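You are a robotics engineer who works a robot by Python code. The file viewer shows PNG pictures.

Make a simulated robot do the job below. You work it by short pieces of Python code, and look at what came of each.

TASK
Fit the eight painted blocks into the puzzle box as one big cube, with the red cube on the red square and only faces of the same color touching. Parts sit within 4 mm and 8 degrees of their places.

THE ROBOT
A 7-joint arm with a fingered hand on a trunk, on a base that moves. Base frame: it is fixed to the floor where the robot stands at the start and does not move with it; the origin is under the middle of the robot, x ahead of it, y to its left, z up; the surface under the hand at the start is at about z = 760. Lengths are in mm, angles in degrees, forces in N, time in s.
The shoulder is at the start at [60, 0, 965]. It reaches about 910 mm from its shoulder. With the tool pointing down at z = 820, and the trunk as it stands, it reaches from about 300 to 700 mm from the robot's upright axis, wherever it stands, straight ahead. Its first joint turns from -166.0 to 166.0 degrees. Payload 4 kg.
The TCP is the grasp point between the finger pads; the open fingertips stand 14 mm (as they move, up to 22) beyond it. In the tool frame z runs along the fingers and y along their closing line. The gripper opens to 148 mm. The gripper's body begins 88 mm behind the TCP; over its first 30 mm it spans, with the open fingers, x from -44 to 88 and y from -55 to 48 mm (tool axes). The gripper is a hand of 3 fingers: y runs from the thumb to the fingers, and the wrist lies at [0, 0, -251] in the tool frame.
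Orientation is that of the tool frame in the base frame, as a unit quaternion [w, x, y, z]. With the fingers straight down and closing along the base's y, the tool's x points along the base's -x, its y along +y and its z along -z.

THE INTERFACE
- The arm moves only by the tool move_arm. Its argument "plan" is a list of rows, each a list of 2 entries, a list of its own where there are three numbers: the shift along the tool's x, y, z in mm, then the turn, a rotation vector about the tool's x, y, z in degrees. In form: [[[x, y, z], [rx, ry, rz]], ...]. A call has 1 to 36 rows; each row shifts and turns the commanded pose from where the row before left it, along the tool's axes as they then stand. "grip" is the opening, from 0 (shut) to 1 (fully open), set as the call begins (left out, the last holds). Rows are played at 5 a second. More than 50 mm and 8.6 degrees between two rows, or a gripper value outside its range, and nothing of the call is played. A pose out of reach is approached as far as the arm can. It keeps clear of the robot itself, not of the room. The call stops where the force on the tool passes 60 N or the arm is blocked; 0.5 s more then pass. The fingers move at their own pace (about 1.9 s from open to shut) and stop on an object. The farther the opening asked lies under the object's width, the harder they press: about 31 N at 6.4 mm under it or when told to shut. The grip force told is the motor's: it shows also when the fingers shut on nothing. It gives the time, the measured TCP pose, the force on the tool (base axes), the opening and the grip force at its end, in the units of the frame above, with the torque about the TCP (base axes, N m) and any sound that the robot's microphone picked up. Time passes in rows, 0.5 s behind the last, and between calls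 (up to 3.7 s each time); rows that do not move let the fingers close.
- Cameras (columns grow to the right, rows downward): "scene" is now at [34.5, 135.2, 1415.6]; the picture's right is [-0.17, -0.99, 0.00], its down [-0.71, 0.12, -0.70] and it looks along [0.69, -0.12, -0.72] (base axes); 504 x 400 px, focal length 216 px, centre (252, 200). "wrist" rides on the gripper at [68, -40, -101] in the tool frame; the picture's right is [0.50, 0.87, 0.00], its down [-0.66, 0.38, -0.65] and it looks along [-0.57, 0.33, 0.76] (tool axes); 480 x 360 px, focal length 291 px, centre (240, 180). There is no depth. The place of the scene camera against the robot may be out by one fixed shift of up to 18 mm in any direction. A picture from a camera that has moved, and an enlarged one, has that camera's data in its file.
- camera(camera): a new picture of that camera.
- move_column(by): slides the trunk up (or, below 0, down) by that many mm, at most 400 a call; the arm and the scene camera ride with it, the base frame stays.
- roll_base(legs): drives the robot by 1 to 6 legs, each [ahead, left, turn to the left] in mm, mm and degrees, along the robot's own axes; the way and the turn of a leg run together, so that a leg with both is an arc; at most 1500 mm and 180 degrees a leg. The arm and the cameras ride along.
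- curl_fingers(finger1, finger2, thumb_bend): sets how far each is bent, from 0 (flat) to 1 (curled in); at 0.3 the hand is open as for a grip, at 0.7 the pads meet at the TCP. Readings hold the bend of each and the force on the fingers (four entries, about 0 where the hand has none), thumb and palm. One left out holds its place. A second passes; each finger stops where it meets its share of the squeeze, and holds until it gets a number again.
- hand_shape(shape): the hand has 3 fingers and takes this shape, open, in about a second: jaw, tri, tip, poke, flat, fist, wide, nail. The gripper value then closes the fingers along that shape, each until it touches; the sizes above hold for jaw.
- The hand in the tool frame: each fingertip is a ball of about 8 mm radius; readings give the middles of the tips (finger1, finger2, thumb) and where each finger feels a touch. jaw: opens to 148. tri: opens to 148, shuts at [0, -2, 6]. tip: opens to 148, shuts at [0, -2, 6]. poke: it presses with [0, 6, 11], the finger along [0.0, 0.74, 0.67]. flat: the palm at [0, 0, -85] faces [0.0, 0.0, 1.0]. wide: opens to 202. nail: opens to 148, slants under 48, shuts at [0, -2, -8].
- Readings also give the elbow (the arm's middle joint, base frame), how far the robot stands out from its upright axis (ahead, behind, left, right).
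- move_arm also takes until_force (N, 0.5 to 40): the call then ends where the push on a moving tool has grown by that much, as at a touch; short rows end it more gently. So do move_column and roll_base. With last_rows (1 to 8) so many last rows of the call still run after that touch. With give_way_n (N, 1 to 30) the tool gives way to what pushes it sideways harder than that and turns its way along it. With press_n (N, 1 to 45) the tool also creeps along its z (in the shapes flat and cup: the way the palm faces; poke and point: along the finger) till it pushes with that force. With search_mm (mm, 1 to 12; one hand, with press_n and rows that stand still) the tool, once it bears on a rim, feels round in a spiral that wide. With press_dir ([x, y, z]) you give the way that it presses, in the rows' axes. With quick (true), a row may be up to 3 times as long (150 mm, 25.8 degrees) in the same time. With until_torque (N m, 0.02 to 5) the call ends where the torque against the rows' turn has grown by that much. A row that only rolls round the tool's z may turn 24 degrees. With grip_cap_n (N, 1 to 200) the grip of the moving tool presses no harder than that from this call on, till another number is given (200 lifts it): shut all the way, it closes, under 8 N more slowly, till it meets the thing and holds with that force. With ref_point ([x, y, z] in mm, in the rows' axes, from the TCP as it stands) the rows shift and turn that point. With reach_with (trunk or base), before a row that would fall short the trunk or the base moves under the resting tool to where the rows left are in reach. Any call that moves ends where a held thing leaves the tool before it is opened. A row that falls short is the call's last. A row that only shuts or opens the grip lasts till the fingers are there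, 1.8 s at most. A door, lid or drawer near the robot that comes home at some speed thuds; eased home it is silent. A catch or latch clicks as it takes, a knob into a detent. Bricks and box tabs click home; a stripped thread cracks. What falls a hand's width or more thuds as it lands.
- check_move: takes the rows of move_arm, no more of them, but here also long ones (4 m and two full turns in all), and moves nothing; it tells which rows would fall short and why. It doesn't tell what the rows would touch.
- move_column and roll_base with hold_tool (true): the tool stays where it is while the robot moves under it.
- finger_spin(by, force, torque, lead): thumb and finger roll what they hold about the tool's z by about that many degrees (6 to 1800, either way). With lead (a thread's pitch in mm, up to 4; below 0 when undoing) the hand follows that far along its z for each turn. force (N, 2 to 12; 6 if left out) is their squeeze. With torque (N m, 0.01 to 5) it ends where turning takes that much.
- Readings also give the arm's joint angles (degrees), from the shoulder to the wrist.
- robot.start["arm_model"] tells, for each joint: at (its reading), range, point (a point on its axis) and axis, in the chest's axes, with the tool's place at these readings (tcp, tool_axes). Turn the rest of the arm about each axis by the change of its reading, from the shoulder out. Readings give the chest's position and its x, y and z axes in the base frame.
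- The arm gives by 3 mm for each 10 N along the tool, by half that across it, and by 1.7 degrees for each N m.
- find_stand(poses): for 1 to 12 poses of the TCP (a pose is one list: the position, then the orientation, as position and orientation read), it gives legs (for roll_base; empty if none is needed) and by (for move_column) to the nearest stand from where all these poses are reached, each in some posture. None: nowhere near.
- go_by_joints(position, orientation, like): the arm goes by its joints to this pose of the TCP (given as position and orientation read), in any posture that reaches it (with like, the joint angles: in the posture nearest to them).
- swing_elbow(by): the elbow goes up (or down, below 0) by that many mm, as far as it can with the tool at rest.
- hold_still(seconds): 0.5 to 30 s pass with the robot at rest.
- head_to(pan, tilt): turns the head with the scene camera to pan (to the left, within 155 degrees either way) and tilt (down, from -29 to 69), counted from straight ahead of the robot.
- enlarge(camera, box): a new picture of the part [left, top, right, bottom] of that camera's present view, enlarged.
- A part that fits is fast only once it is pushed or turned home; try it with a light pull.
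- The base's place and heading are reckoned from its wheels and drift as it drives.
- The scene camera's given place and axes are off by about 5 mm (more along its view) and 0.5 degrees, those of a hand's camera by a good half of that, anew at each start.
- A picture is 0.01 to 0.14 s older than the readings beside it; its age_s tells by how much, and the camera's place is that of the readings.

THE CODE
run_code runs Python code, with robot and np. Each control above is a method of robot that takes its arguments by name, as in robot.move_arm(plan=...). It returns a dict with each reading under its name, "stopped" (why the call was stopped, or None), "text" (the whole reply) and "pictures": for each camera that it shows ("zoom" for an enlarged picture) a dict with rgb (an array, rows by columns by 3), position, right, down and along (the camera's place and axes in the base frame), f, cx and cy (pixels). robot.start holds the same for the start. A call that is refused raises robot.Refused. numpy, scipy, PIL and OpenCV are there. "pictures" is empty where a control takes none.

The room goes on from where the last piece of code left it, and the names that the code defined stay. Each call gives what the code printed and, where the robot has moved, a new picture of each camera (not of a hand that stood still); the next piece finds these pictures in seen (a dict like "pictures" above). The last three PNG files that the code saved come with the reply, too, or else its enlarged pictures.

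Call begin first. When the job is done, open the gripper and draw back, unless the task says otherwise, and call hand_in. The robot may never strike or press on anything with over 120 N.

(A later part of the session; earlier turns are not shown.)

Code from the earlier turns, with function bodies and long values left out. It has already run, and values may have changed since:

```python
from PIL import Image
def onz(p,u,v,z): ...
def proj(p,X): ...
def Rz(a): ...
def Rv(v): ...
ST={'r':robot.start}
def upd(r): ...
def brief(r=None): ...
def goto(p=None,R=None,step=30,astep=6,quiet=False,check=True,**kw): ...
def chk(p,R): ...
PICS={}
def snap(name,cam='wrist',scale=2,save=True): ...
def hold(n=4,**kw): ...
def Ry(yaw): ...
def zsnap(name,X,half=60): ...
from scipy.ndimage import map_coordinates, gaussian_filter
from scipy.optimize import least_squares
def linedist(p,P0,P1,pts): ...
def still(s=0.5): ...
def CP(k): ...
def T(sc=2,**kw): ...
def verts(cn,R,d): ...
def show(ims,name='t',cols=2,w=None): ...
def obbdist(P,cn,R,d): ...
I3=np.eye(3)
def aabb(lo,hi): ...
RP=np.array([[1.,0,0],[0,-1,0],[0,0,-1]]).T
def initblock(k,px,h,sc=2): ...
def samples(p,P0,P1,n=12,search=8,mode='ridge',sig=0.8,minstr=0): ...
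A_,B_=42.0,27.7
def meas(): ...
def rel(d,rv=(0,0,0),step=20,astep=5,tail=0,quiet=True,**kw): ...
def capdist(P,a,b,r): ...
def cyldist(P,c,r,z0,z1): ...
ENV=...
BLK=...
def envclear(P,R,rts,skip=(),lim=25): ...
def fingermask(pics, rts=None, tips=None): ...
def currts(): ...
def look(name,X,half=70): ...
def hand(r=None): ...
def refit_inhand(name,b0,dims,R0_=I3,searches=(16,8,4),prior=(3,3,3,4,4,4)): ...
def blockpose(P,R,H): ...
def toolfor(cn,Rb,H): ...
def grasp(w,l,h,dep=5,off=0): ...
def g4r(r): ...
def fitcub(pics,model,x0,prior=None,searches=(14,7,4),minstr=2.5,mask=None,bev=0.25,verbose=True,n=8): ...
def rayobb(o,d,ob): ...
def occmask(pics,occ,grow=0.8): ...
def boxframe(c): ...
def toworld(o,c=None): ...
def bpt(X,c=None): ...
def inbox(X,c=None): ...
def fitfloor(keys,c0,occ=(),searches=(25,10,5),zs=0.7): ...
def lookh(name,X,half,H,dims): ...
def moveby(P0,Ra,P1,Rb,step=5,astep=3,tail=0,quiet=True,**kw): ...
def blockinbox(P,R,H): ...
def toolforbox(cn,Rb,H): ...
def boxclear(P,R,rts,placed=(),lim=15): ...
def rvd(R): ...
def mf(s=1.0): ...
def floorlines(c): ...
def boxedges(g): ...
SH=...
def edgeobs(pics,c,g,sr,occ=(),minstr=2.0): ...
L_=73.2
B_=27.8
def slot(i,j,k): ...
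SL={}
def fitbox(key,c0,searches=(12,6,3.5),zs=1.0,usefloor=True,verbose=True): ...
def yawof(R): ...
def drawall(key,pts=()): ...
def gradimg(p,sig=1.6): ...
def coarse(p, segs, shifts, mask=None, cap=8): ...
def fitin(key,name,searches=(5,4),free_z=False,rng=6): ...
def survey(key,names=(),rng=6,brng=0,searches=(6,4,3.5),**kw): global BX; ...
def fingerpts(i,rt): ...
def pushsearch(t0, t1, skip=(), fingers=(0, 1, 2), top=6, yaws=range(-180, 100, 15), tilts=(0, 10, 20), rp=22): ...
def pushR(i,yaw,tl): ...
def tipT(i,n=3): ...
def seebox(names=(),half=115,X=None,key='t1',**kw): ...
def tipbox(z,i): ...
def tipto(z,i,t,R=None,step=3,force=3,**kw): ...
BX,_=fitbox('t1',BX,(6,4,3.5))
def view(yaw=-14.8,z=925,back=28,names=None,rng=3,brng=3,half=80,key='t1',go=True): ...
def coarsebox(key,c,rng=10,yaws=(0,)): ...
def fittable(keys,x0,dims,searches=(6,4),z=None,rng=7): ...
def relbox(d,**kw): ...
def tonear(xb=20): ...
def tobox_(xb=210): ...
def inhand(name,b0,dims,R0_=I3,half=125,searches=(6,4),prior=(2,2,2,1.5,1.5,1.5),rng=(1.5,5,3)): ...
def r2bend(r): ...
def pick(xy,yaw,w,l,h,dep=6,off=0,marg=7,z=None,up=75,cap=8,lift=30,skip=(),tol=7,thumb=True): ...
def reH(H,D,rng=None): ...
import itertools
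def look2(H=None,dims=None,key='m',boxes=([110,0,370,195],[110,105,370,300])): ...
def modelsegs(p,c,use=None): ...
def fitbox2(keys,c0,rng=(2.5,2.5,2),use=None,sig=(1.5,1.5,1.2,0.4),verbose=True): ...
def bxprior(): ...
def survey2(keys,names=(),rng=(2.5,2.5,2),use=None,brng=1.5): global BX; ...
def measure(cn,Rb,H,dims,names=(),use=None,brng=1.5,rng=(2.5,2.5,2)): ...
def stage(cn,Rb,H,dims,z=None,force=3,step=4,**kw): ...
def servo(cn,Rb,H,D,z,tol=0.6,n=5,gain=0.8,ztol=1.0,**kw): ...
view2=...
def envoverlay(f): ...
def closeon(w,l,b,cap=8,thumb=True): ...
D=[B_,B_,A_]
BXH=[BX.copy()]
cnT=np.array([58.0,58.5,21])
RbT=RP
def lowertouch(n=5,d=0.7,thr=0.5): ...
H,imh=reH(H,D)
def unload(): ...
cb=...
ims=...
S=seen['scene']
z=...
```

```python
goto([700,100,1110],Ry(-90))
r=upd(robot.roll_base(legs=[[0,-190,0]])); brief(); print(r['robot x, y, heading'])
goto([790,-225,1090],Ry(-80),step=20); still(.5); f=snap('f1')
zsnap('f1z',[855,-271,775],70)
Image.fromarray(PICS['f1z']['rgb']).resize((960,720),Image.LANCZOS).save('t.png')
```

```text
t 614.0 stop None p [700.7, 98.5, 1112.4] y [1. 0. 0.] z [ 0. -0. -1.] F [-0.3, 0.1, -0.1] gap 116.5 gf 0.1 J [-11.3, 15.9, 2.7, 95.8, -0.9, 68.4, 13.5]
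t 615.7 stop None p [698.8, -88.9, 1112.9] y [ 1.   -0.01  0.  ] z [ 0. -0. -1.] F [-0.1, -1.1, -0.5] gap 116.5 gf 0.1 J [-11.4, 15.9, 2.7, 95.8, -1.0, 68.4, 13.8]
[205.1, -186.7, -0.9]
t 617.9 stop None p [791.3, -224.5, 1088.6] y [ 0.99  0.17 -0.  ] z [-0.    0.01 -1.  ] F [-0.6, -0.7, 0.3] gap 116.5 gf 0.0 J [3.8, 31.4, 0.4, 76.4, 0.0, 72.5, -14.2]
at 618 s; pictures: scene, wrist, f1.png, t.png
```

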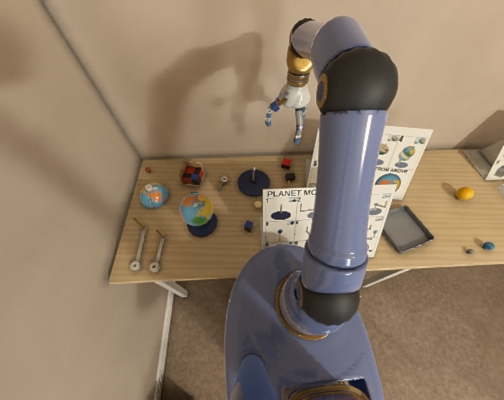

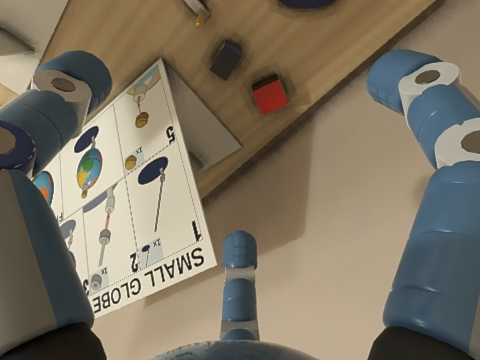

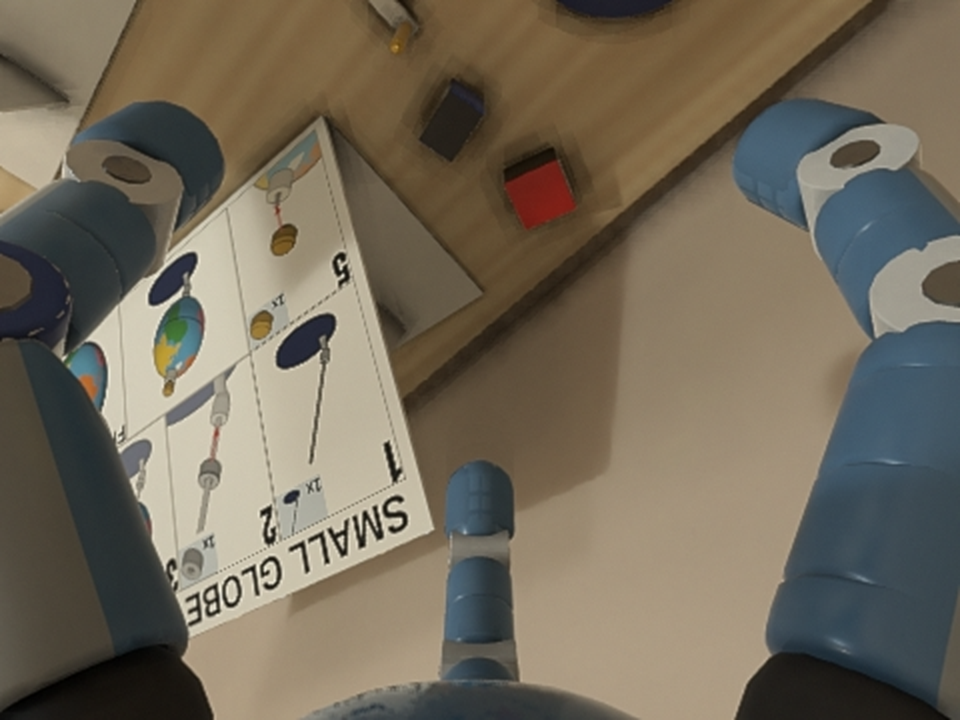

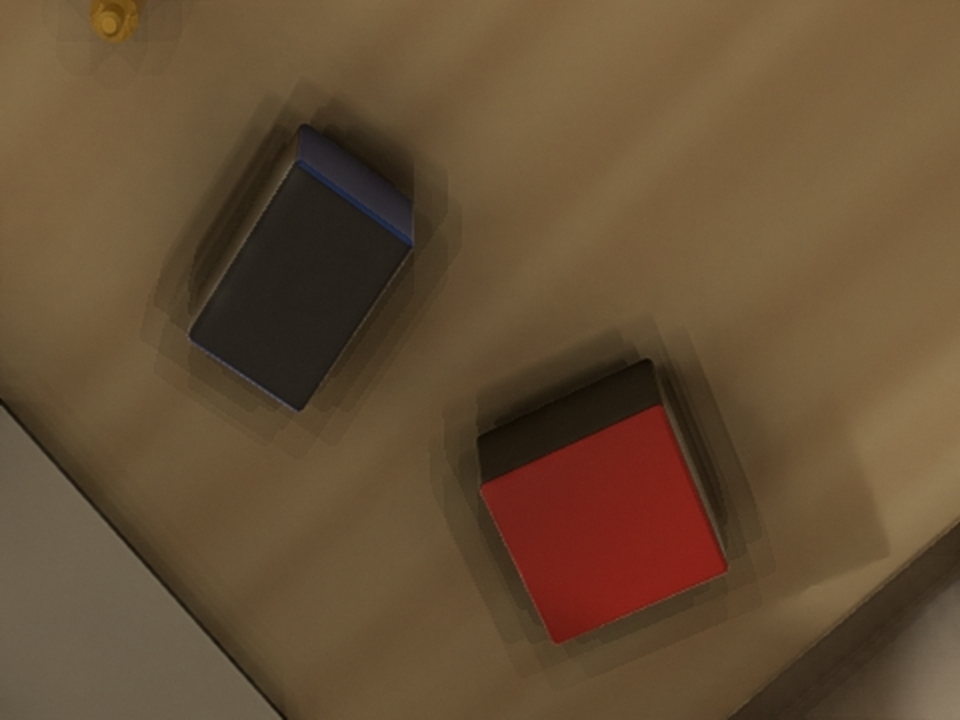

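```python
i1=initblock('f1z',[(481,490),(662,406),(728,571),(556,645)],B_); i2=initblock('f1z',[(298,161),(412,243),(300,411),(189,338)],B_); print(i1,i2)
RB3,im1=fittable(['f1z'],i1[0],[A_,A_,B_]); BB3,im2=fittable(['f1z'],i2[0],[B_,A_,B_])
print('b2 top',T(f1=(433,528),w3=(556,613)),'b2 bottom',T(f1=(323,116),w3=(437,323)))
print('table edge',[onz(CP('f1'),u/2,v/2,760).round(0) for u,v in [(410,395),(700,148),(868,3)]])
print('wall at table height',[onz(CP('f1'),u/2,v/2,760).round(0) for u,v in [(412,412),(712,155),(885,8)]])
print('pin',T(f1=(399,47),w3=(487,303)),onz(CP('f1'),403/2,30/2,768))
show(im1+im2)
```

```text
([np.float64(896.7651054584999), np.float64(-279.767095843324), np.float64(65.96378440860741)], np.float64(41.23475714617485), np.float64(40.72173704288684)) ([np.float64(814.5409362621176), np.float64(-282.25108298821186), np.float64(5.091306621543413)], np.float64(26.64318083955978), np.float64(40.80532373448667))
fit [ 896.71 -279.65   65.3 ] n 60 med 0.09 inl 1.0
fit [ 814.86 -282.51    5.95] n 76 med 0.2 inl 0.88
b2 top (array([ 889.25, -374.03, 1024.92]), [array([ 2.3, -0.7]), array([-1.3,  0.6])]) b2 bottom (array([ 745.45, -342.08,  757.85]), [array([ 2. , -0.4]), array([-1.3,  0.5])])
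table edge [array([ 954., -532.,  760.]), array([ 972., -184.,  760.]), array([978., -57., 760.])]
wall at table height [array([ 970., -551.,  760.]), array([ 983., -181.,  760.]), array([989., -52., 760.])]
pin (array([ 758.72, -256.44,  816.69]), [array([ 1. , -0.1]), array([-0.6,  0.2])]) [ 756.14 -259.38  768.  ]
at 618 s; pictures: t.png
```

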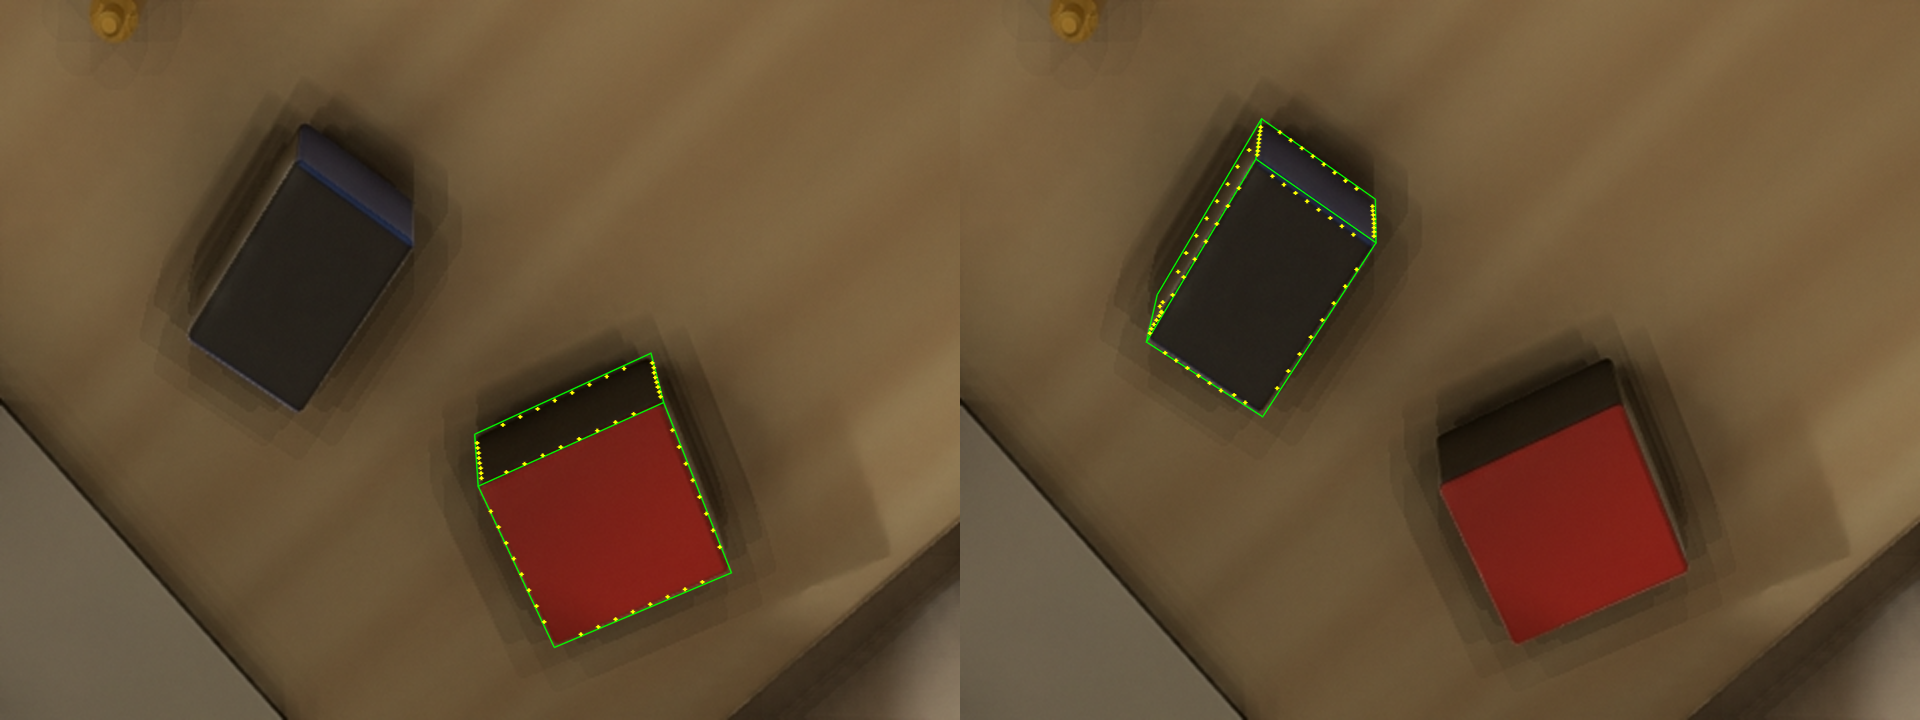

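```python
a0=np.array([745,-342,760.]);a1=np.array([889,-374,1027.]); e1=(a1-a0)/np.linalg.norm(a1-a0); e2=np.array([-.21,-.978,0]); e2-=e1*(e1@e2); e2/=np.linalg.norm(e2)
B2=((a0+a1)/2+e2*200,np.stack([e1,e2,np.cross(e1,e2)],1),[np.linalg.norm(a1-a0),400,10])
ENV['board2']=lambda P:obbdist(P,*B2)
ENV['pin4']=lambda P:capdist(P,[757,-259,765],[757,-259,817],5)
ENV['arm4']=lambda P:capdist(P,[757,-259,766],[676,-249,770],12)
ENV['wall']=lambda P:(972+0.05*(P[:,1]+184))-P[:,0]
BLK['BB3']=(np.array([814.9,-282.5,774]),Rz(6),[B_,A_,B_]); BLK['RB3']=(np.array([896.7,-279.7,774]),Rz(65.3),[A_,A_,B_])
b,rts=grasp(A_,A_,B_,7)
for yaw in (65.3,-24.7,-114.7,155.3):
    R=Ry(yaw); P=np.array([896.7,-279.7,774])-R@b
    print(yaw,[envclear(P+[0,0,dz],R,[40,40,40],skip=('RB3',)) for dz in (0,40,80)])
R=Ry(-114.7); chk(np.array([896.7,-279.7,774])-R@b,R)
```

```text
65.3 [{'table': (12.2, 0), 'wall': (-11.2, 2)}, {'wall': (-11.2, 2)}, {'wall': (-11.2, 2), 'board2': (24.5, 4)}]
-24.7 [{'table': (12.2, 0), 'wall': (6.3, 1)}, {'wall': (6.3, 1)}, {'wall': (6.3, 1), 'board2': (20.9, 2)}]
-114.7 [{'table': (12.2, 0), 'BB3': (7.7, 2)}, {}, {}]
155.3 [{'table': (12.2, 0), 'wall': (-40.9, 4), 'BB3': (15.9, 1)}, {'wall': (-40.9, 4)}, {'wall': (-40.9, 4)}]
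every row is in reach
fingertips at the last pose, as now bent (base frame): [[935.0, -236.0, 782.0], [888.0, -342.0, 782.0], [820.0, -247.0, 782.0]]
at 618 s; pictures: scene, wrist
```

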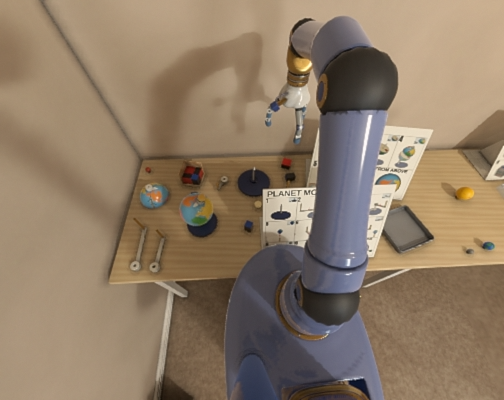

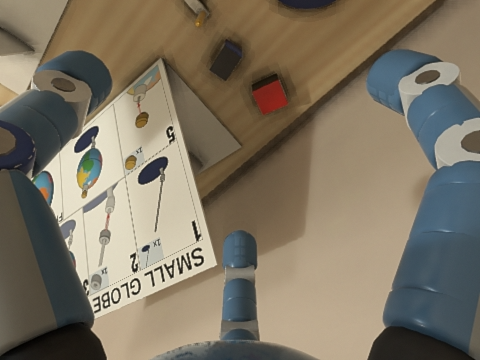

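```python
def closeon(w,l,b,cap=8,thumb=True):
    rf=(w/2+5.5)/.866; rt=l/2-b[1]+8
    r1=max(rf-4,rt+1.5)
    hold(6,grip=g4r(r1),grip_cap_n=cap-2); hand()
    if thumb: hold(6,grip=0,grip_cap_n=cap+1); hand()
goto([840,-250,1080],Ry(-114.7),step=20,grip=0.44)
goto([870,-265,960],step=15)
H=pick([896.7,-279.7],-114.7,A_,A_,B_,dep=7,marg=5.5,skip=('RB3',),lift=20); print(ST['r']['elbow'])
```

```text
t 620.0 stop None p [838.6, -251.2, 1080.6] y [ 0.91 -0.42 -0.01] z [-0.01 -0.   -1.  ] F [-0.4, 0.5, -0.7] gap 61.9 gf 0.0 J [2.1, 41.8, -6.7, 60.2, 4.5, 78.4, 15.7]
t 622.3 stop None p [871.9, -265.6, 960.9] y [ 0.91 -0.41 -0.  ] z [-0. -0. -1.] F [0.1, 0.7, 0.2] gap 64.6 gf 0.0 J [3.8, 54.7, -6.0, 57.8, 5.2, 67.9, 14.3]
clear {'table': (12.1, 0), 'BB3': (8.3, 2)} {}
fine err [-1.05 -0.54 -0.29] [-0.39  0.1   0.22] J [4.8, 66.1, -5.6, 53.9, 5.8, 60.2, 14.1]
fit [ 896.04 -280.38 -114.38] n 76 med 0.12 inl 0.97
fit [ 896.46 -280.28 -114.08] n 64 med 0.12 inl 0.98
fit [ 896.17 -280.62 -113.98] n 66 med 0.09 inl 0.98
at grasp err [-1.22 -0.77 -0.71]
tips [[26.7, 12.3, 5.8], [-25.6, 10.8, 5.9], [0.0, -23.9, 4.1]] r [29.3 27.6 23.9] bend [0.59, 0.59, 0.6] ff [5.1, 5.0, 0.0, 0.1, 0.1, 0.1] gf 6.1 gap 42.0
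   touch: [[21.1, 12.6, 4.8], [-21.4, 12.3, 5.2], -]
tips [[27.2, 10.5, 5.3], [-25.6, 8.4, 5.1], [0.3, -20.7, 3.2]] r [28.8 26.4 20.7] bend [0.59, 0.6, 0.61] ff [7.4, 7.4, 0.0, 0.0, 0.1, 0.0] gf 8.7 gap 40.5
   touch: [[20.6, 11.2, 4.0], [-21.4, 9.7, 5.3], -]
tips [[27.2, 10.5, 5.3], [-25.6, 8.4, 5.1], [0.3, -20.7, 3.2]] r [28.8 26.4 20.7] bend [0.59, 0.6, 0.61] ff [7.4, 7.3, 0.0, 0.1, 0.0, 0.0] gf 8.6 gap 40.5
   touch: [[21.6, 11.2, 4.9], [-21.4, 10.2, 5.2], -]
fit [-0.24  9.9  12.28  2.8  -0.32  1.11] n 76 med 0.09 inl 0.95
[594.0, -224.9, 1206.9]
at 648 s; pictures: scene, wrist, t.png
```

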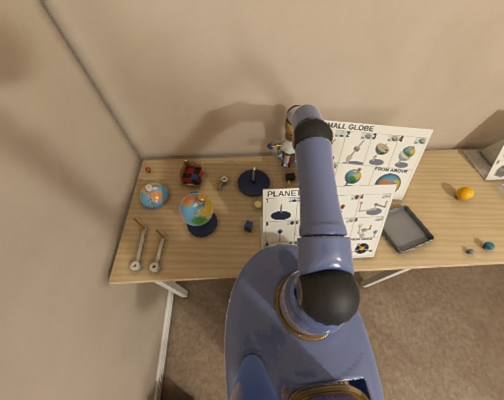

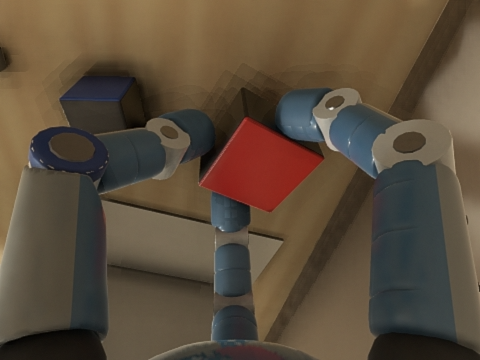

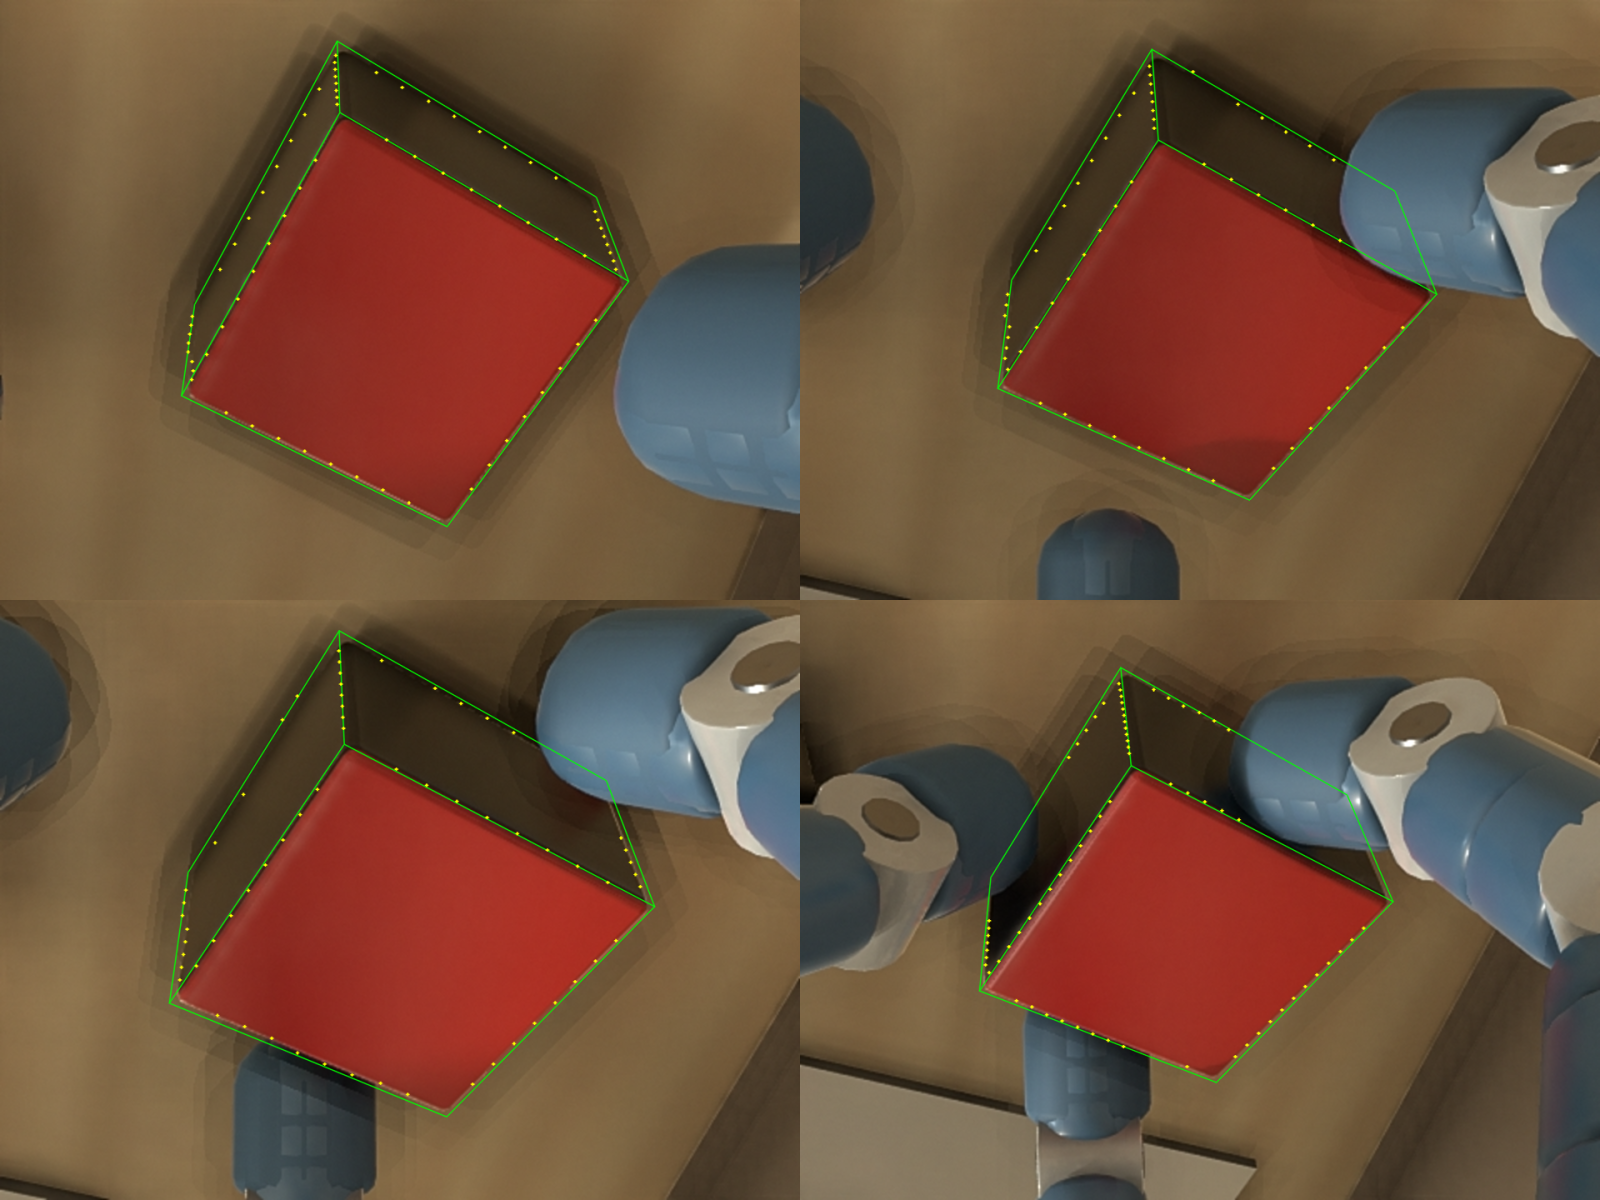

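```python
del BLK['RB3']; D=[A_,A_,B_]
def backfromright():
    rel([-10,10,120],step=15); goto([800,-200,1110],step=20,quiet=True); goto([730,-130,1110],Ry(-70),quiet=True)
    bx,by,h=ST['r']['robot x, y, heading']
    r=upd(robot.roll_base(legs=[[210-bx,-by,-h]])); brief(); print(r['robot x, y, heading'])
def refind(H,D,yaw=-15.8,P=(812,150,960)):
    global BXH
    goto([800,155,1050],Ry(yaw),quiet=True,step=20); goto(P,Ry(yaw),step=15,quiet=True)
    ims=[]
    if H is not None: H,ims=reH(H,D); hand(); print(H)
    BXH=[bxprior()]
    ks=look2(H,D); im=survey2(ks,[],rng=(9,9,.8)); BXH=[BX.copy()]; show(ims+im[:1])
    return H,PICS[ks[0]]
backfromright()
H,z=refind(H,D)
```

```text
t 664.6 stop None p [734.9, 67.5, 1109.4] y [0.94 0.34 0.  ] z [ 0.  0. -1.] F [0.4, 0.4, -0.7] gap 40.4 gf 9.0 J [-5.1, 20.0, 3.5, 90.4, -1.2, 69.4, -11.6]
[217.1, 6.1, -0.4]
fit [ 0.03  9.81 12.15  0.13 -0.06  0.23] n 78 med 0.08 inl 1.0
tips [[27.2, 10.5, 5.3], [-25.6, 8.4, 5.1], [0.3, -20.7, 3.2]] r [28.8 26.4 20.7] bend [0.59, 0.6, 0.61] ff [7.5, 7.5, 0.0, 0.0, 0.0, 0.0] gf 8.4 gap 40.4
   touch: [[21.0, 11.0, 5.1], [-20.8, 10.9, 5.1], -]
[ 0.03  9.81 12.15  2.94 -0.38  1.33]
box [847.62 158.82 770.34 163.6 ] n 214 med 0.19 score 3.75
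at 671 s; pictures: scene, wrist, t.png
```

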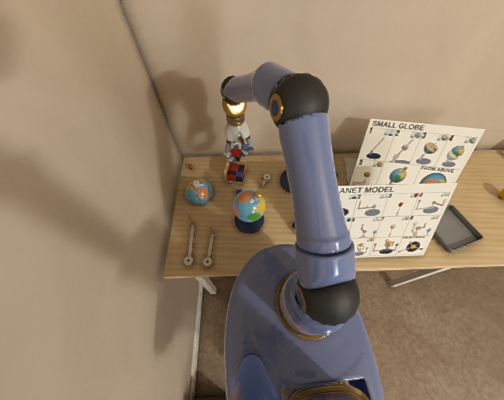

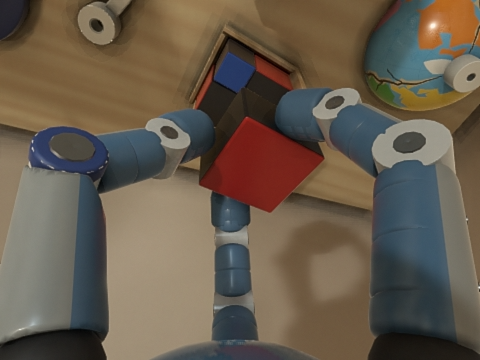

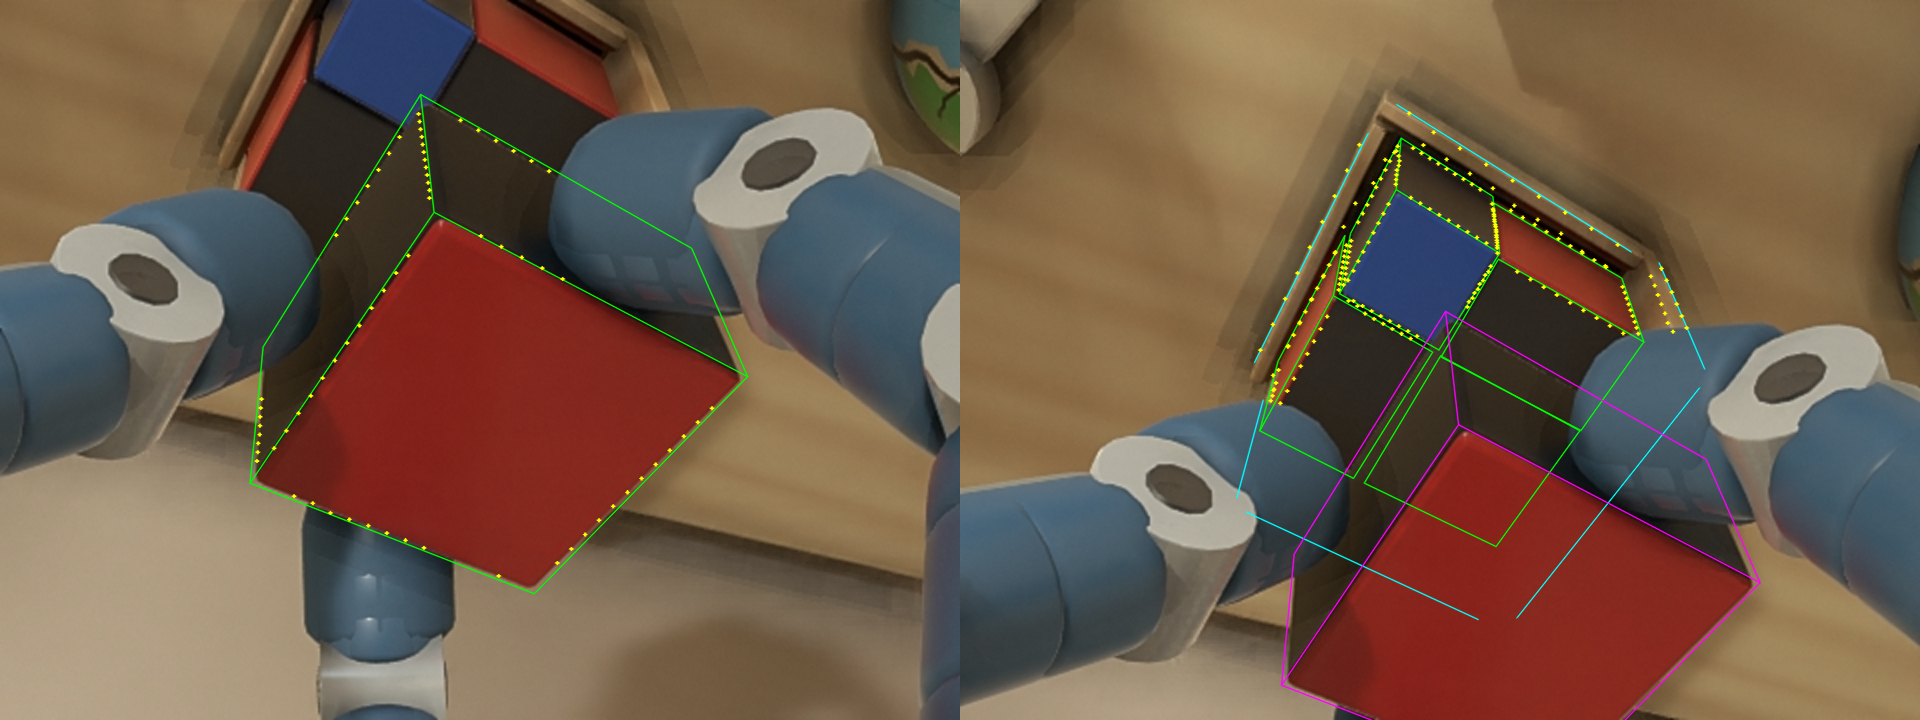

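```python
fitbox2.__defaults__=((2.5,2.5,2),None,(1.5,1.5,0.3,0.2),True)
BXH=[np.array([849.3,160,766.6,164.2])]
ims=survey2(['m0','m1'],[],rng=(4,4,.5)); BXH=[BX.copy()]
RbT=RP
for cn in ([24,102,29],[24,91,29]):
    P,R=toolforbox(np.array(cn,float),RbT,H); print(boxclear(P,R,currts(),list(SL),lim=25),envclear(P,R,currts(),skip=('box',)))
z,ims0=stage(np.array([25,102,75.]),RbT,H,D,z,step=8)
z,ims=stage(np.array([24,99,29.]),RbT,H,D,z,step=4); show(ims0+ims)
```

```text
box [847.7  158.85 769.97 163.69] n 216 med 0.2 score 3.73
{'wallX': (8.9, 1), 'rbb': (12.9, 1), 'bbs': (13.5, 0)} {'hub3': (17.3, 2)}
{'wallX': (-0.6, 1), 'rimV': (21.3, 1), 'rbb': (2.8, 1), 'bbs': (3.2, 0)} {'hub3': (24.2, 2)}
box [847.23 158.36 768.11 164.14] n 113 med 0.14 score 3.35
held err [-0.88 -3.16  1.12] [-0.18  0.12 -0.31] u 3.0..45.3 v 77.7..120.0 zmin 62.1 {}
box [848.09 160.13 766.56 163.91] n 90 med 0.12 score 3.56
held err [0.03 1.29 0.1 ] [-0.26  0.16 -0.08] u 3.0..45.1 v 79.2..121.4 zmin 15.0 {'wallX': (7.6, 1)}
at 685 s; pictures: scene, wrist, t.png
```

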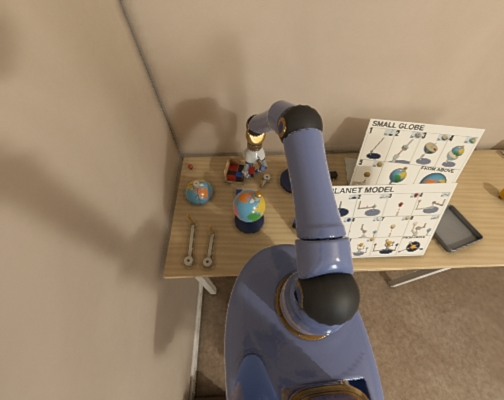

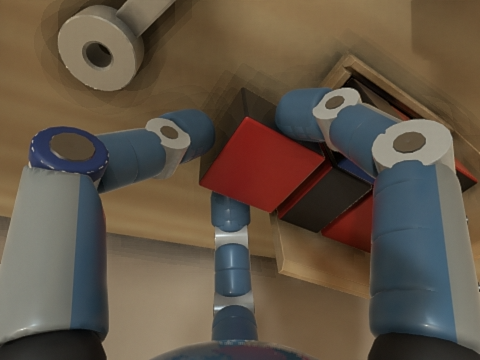

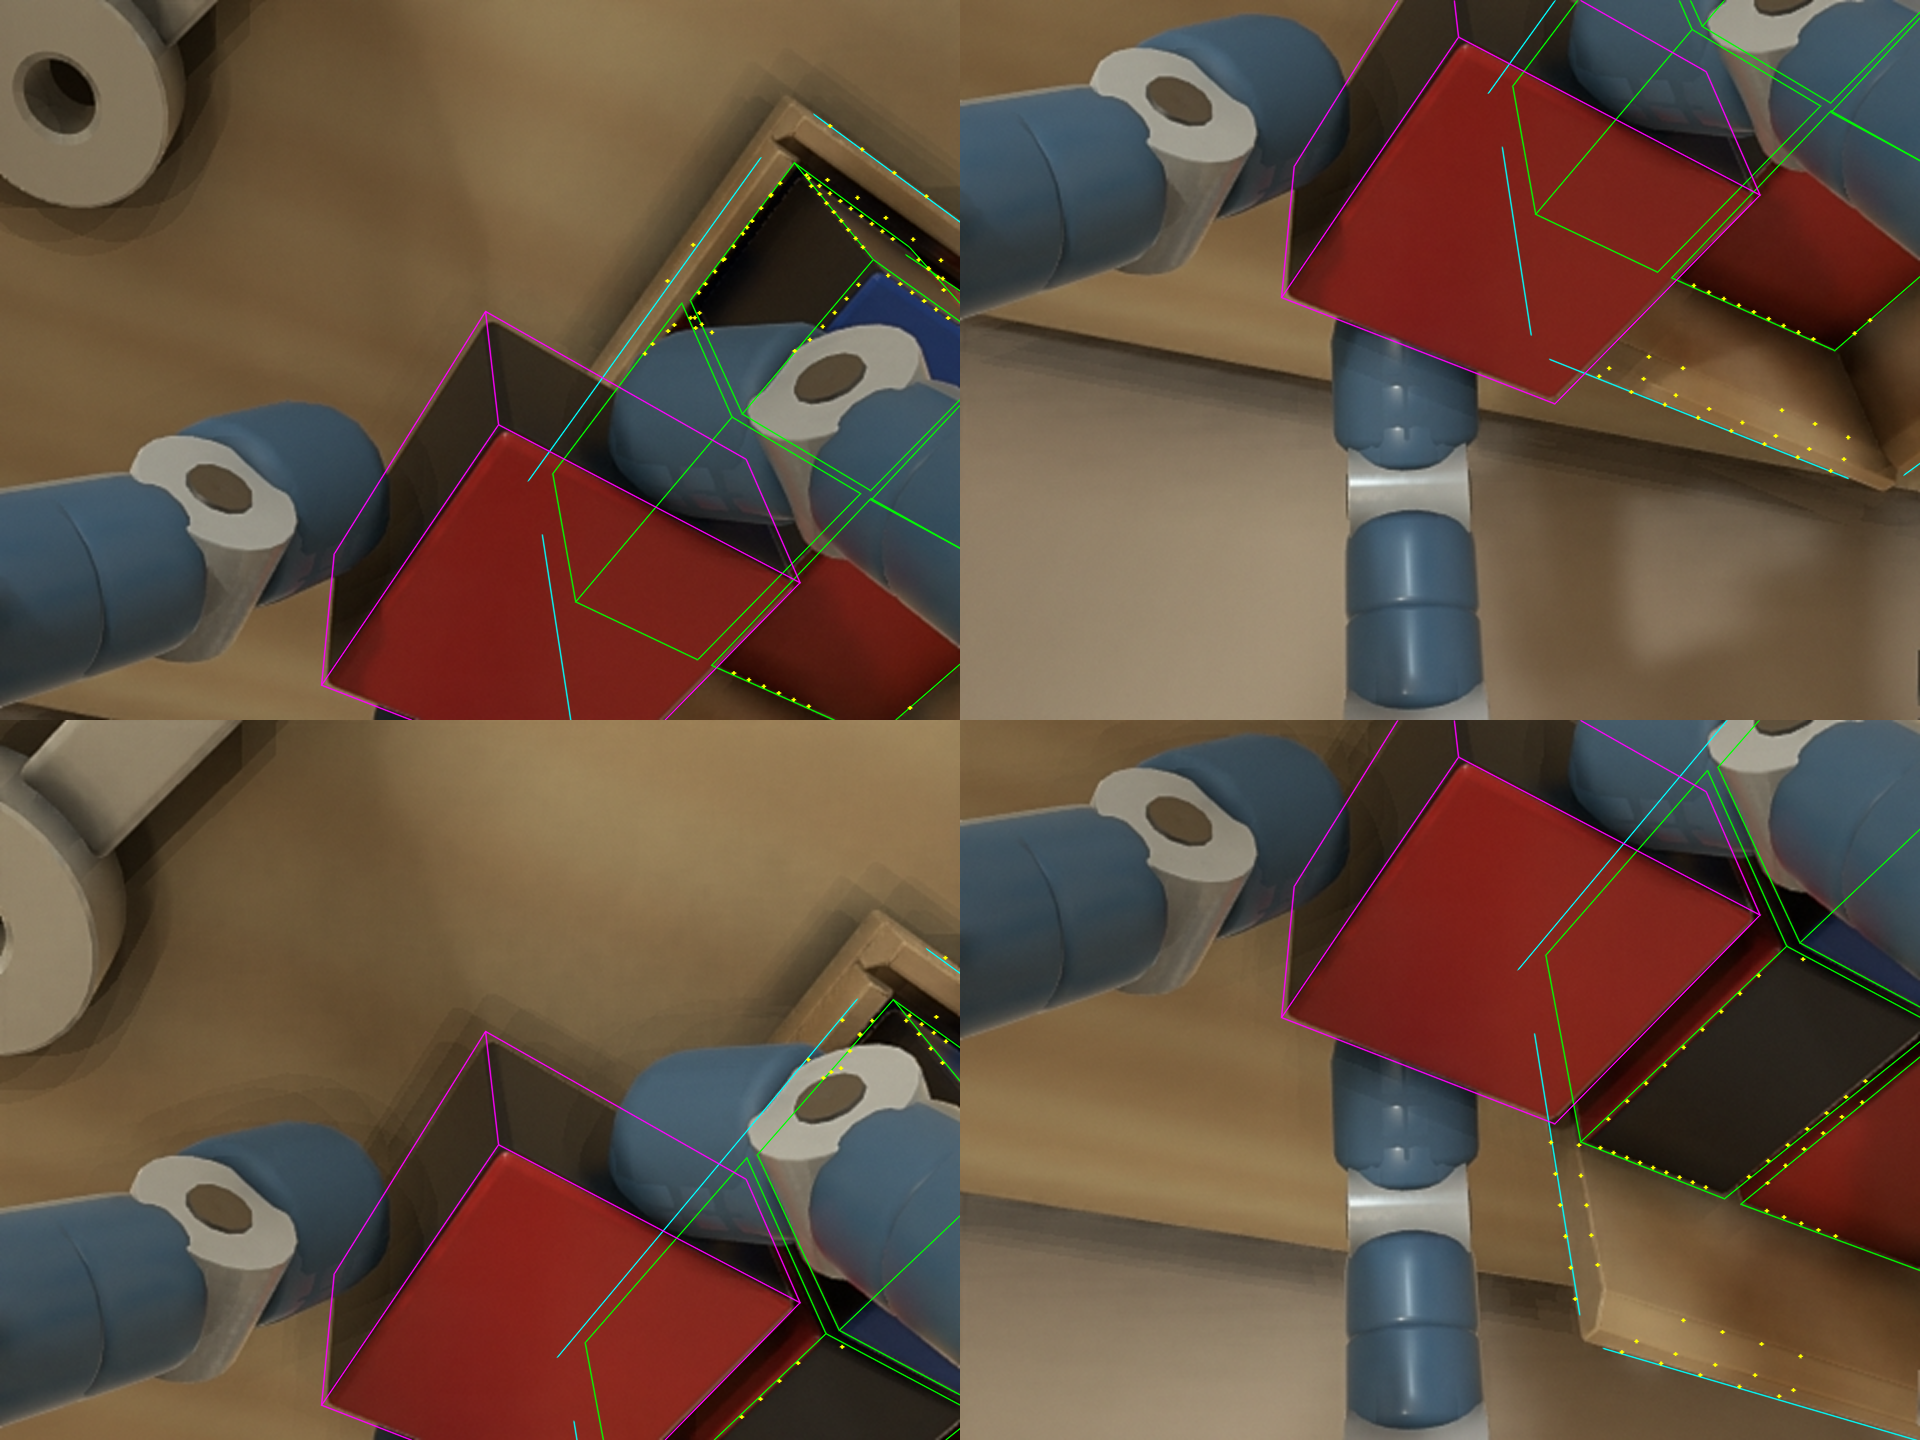

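```python
import inspect
def fitbox2(keys,c0,rng=(2.5,2.5,2),use=None,sig=(1.5,1.5,0.5,0.25),verbose=True):
    pics=[CP(k) for k in keys]; c=np.array(c0,float); c0=c.copy()
    def masks(c):
        base=[toworld(o,c) for o in list(SH.values())+[(o[0],o[1],np.array(o[2])-1.0) for o in SL.values()]+[aabb([L_+1,0,0],[L_+5,L_+5,5]),aabb([-5,L_+1,0],[L_,L_+5,5])]]
        return occmask(pics,lambda pi:base+([(pics[pi]['held'][0],pics[pi]['held'][1],np.array(pics[pi]['held'][2])+2)] if 'held' in pics[pi] else []),0.0)
    if rng:
        gr=np.array(list(itertools.product(*[np.arange(-r,r+.01,.5 if r<5 else .7) for r in rng]))); sc=np.zeros(len(gr)); m=masks(c); tot=0
        for pi,p in enumerate(pics):
            gx,gy=gradimg(p,1.3); X=[];Tn=[];Wt=[]
            for A,B,w,md in modelsegs(p,c,use):
                if md=='ridge': continue
                A,B=bpt(A,c),bpt(B,c); pts3=A+(B-A)*np.linspace(0,1,12)[:,None]; q=proj(p,pts3)
                ok=m(pi,q,A,B)&(q[:,0]>8)&(q[:,0]<472)&(q[:,1]>8)&(q[:,1]<352)
                X.append(pts3[ok]);Tn.append(np.tile((B-A)/np.linalg.norm(B-A),(ok.sum(),1)));Wt.append(np.full(ok.sum(),w))
            X=np.vstack(X);Tn=np.vstack(Tn);Wt=np.concatenate(Wt)
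            if not len(X): continue
            t=proj(p,X+Tn)-proj(p,X); t/=np.linalg.norm(t,axis=1)[:,None]
            q=proj(p,(X[None]+gr[:,None]).reshape(-1,3)); tt=np.tile(t,(len(gr),1))
            g=np.stack([map_coordinates(gx[...,k],[q[:,1]-.5,q[:,0]-.5],order=1)*-tt[:,1]+map_coordinates(gy[...,k],[q[:,1]-.5,q[:,0]-.5],order=1)*tt[:,0] for k in range(3)],-1)
            sc+=(np.minimum(np.linalg.norm(g,axis=1),4).reshape(len(gr),-1)*Wt).sum(1); tot+=Wt.sum()
        sc=sc/tot-0.03*(gr[:,2]**2)-(0.004*(gr[:,:2]**2).sum(1) if rng[0]<5 else 0); i=sc.argmax(); c[:3]+=gr[i]
        if rng[0]>=4: c0[:2]=c[:2]
    for sr in (3.5,3):
        m=masks(c); ob=[]
        for pi,p in enumerate(pics):
            for A,B,w,md in modelsegs(p,c,use):
                q,st=samples(p,bpt(A,c),bpt(B,c),9,sr,md,minstr=35 if md=='ridge' else 1.8)
                if len(q): q=q[m(pi,q,bpt(A,c),bpt(B,c))]
                if len(q): ob.append((pi,A,B,w,q))
        def res(x):
            return np.concatenate([linedist(pics[pi],bpt(A,x),bpt(B,x),q)*np.linalg.norm(bpt((A+B)/2,x)-pics[pi]['position'])/pics[pi]['f']*w for pi,A,B,w,q in ob]+[np.tile((x-c0)/np.array(sig)*.4/10,100)])
        s=least_squares(res,c,loss='cauchy',f_scale=.3); c=s.x
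    if verbose: print('box',c,'n',len(s.fun)-400,'med',np.median(np.abs(s.fun[:-400])).round(2),'score',sc.max().round(2) if rng else '')
    return c,[np.vstack([q for pi,A,B,w,q in ob if pi==i]+[np.zeros((0,2))]) for i in range(len(pics))]
BXH=[np.array([848.1,160.1,766.6,163.9])]
Rt=Rv([-10,0,0])
def pushpose(vedge): return np.array([24,vedge,19.])+Rt@np.array([0,21,13.9])
for ve in (77,70.3):
    P,R=toolforbox(pushpose(ve),Rt@RP,H); print(boxclear(P,R,currts(),list(SL),lim=25),envclear(P,R,currts(),skip=('box',)),verts(pushpose(ve),Rt@RP,D)[:,2].min())
z,ims=stage(pushpose(77),Rt@RP,H,D,z,step=2)
z,ims=stage(pushpose(73),Rt@RP,H,D,z,step=1,force=2.5)
z,ims=stage(pushpose(71),Rt@RP,H,D,z,step=.7,force=2.5,use=['red','rba'],names=['rbb'],brng=2.3); print(mf()); show(ims)
```

```text
{'wallX': (11.4, 1), 'rbb': (13.8, 1), 'bbs': (15.3, 0)} {'hub3': (11.7, 2)} 11.706776537988926
{'wallX': (5.0, 1), 'rimV': (23.0, 1), 'rbb': (7.2, 1), 'bbs': (8.6, 0)} {'hub3': (16.5, 2)} 11.706776537988926
box [848.39 160.2  767.26 163.93] n 95 med 0.08 score 3.53
held err [0.48 1.04 0.83] [ 0.35 -0.14  0.28] u 3.3..45.6 v 78.0..124.3 zmin 12.6 {}
box [847.28 161.82 767.61 163.88] n 88 med 0.1 score 3.48
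held err [-0.74  0.25 -0.17] [-0.26  0.33 -0.17] u 2.1..44.4 v 73.1..119.5 zmin 11.3 {}
box [849.58 159.52 766.72 163.92] n 57 med 0.07 score 3.23
rbb u 0.7..42.7 v 41.6..69.4 yaw -0.8 z 0.0 n 33 inl 1.0
held err [0.68 0.35 0.79] [-0.19 -0.21 -0.15] u 3.6..45.8 v 71.3..117.6 zmin 12.4 {'wallX': (6.0, 1)}
[ 0.12 -0.44 -0.17]
at 700 s; pictures: scene, wrist, t.png
```

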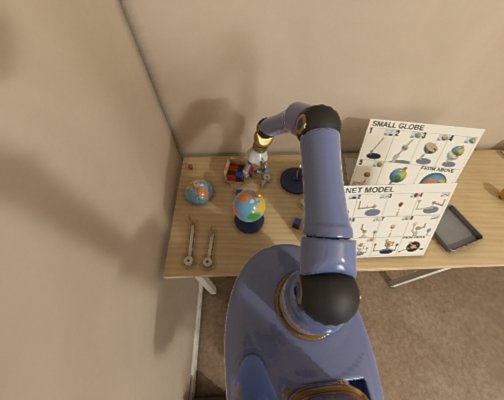

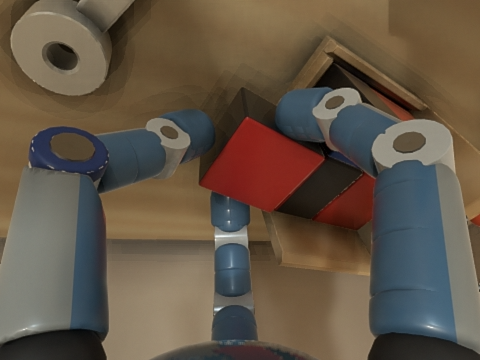

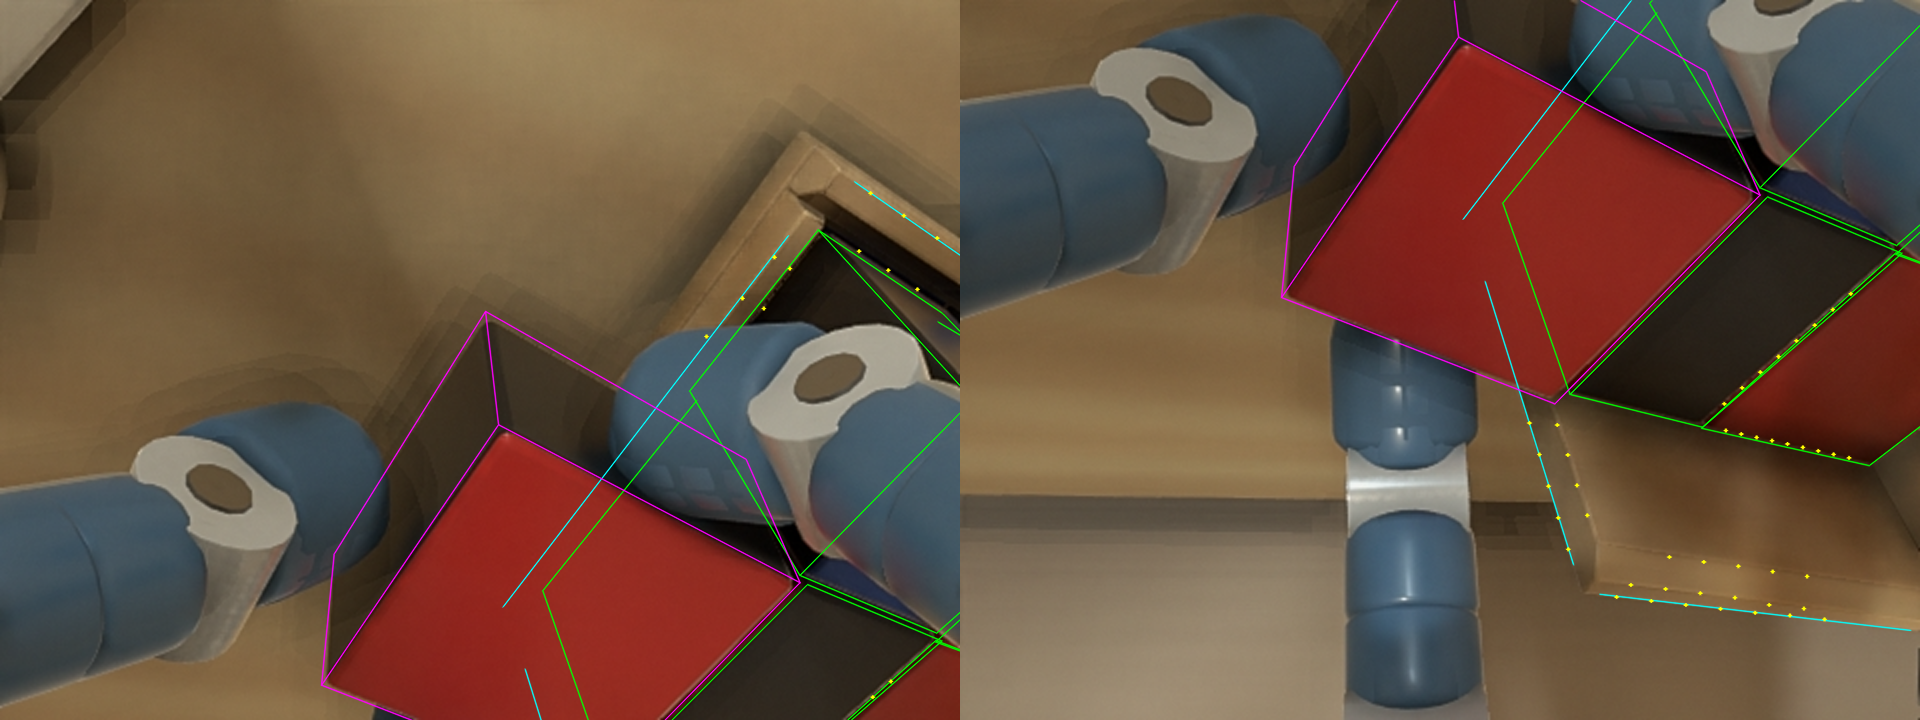

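```python
SL['rbb']=(np.array([21.5,56.3,21]),Rz(0),SL['rbb'][2])
relbox([0,8,3],step=2); relbox([5,3,75],step=10)
H,imh=reH(H,D); print(H); hand()
cnT=np.array([50.5,23,42+13.9])
P,R=toolforbox(cnT,RP,H); print(boxclear(P,R,[31,31,21],list(SL),lim=25),boxclear(P,R,[36,36,26],list(SL),lim=25))
z,_=measure(cnT,RP,H,D)
z,ims0=stage(cnT+[5,8,48],RP,H,D,z,step=8)
z,ims=stage(cnT+[2,3,10],RP,H,D,z,step=3); show(ims0+ims)
```

```text
fit [-0.21  9.83 12.38  0.03 -0.24  0.38] n 77 med 0.07 inl 1.0
[-0.21  9.83 12.38  2.97 -0.61  1.72]
tips [[27.2, 10.5, 5.3], [-25.6, 8.4, 5.1], [0.3, -20.7, 3.2]] r [28.8 26.4 20.7] bend [0.59, 0.6, 0.61] ff [7.4, 7.3, 0.1, 0.0, 0.0, 0.0] gf 9.2 gap 40.4
   touch: [[20.2, 11.1, 5.3], [-20.5, 8.5, 5.2], -]
{'wallX': (5.5, 1), 'wallY': (3.3, 1), 'red': (12.3, 1), 'rbb': (12.0, 2), 'rba': (14.1, 0), 'bbs': (10.7, 2)} {'wallX': (3.1, 1), 'wallY': (1.6, 1), 'red': (12.4, 1), 'rbb': (11.7, 2), 'rba': (16.0, 0), 'bbs': (10.4, 2)}
box [847.16 159.91 767.08 164.15] n 165 med 0.23 score 3.49
held err [-21.82  79.43  50.97] [-10.13   0.04  -0.75] u 7.4..50.0 v 79.0..125.8 zmin 89.5 {}
box [848.03 159.13 767.12 163.94] n 223 med 0.24 score 3.68
held err [0.21 0.97 0.13] [-0.14 -0.06  0.64] u 34.5..77.0 v 10.7..53.2 zmin 90.1 {}
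box [848.24 158.82 767.24 164.15] n 179 med 0.13 score 3.62
held err [ 1.24 -0.2   0.53] [ 0.24 -0.06 -0.4 ] u 32.6..74.9 v 4.6..47.0 zmin 52.4 {}
at 719 s; pictures: scene, wrist, t.png
```

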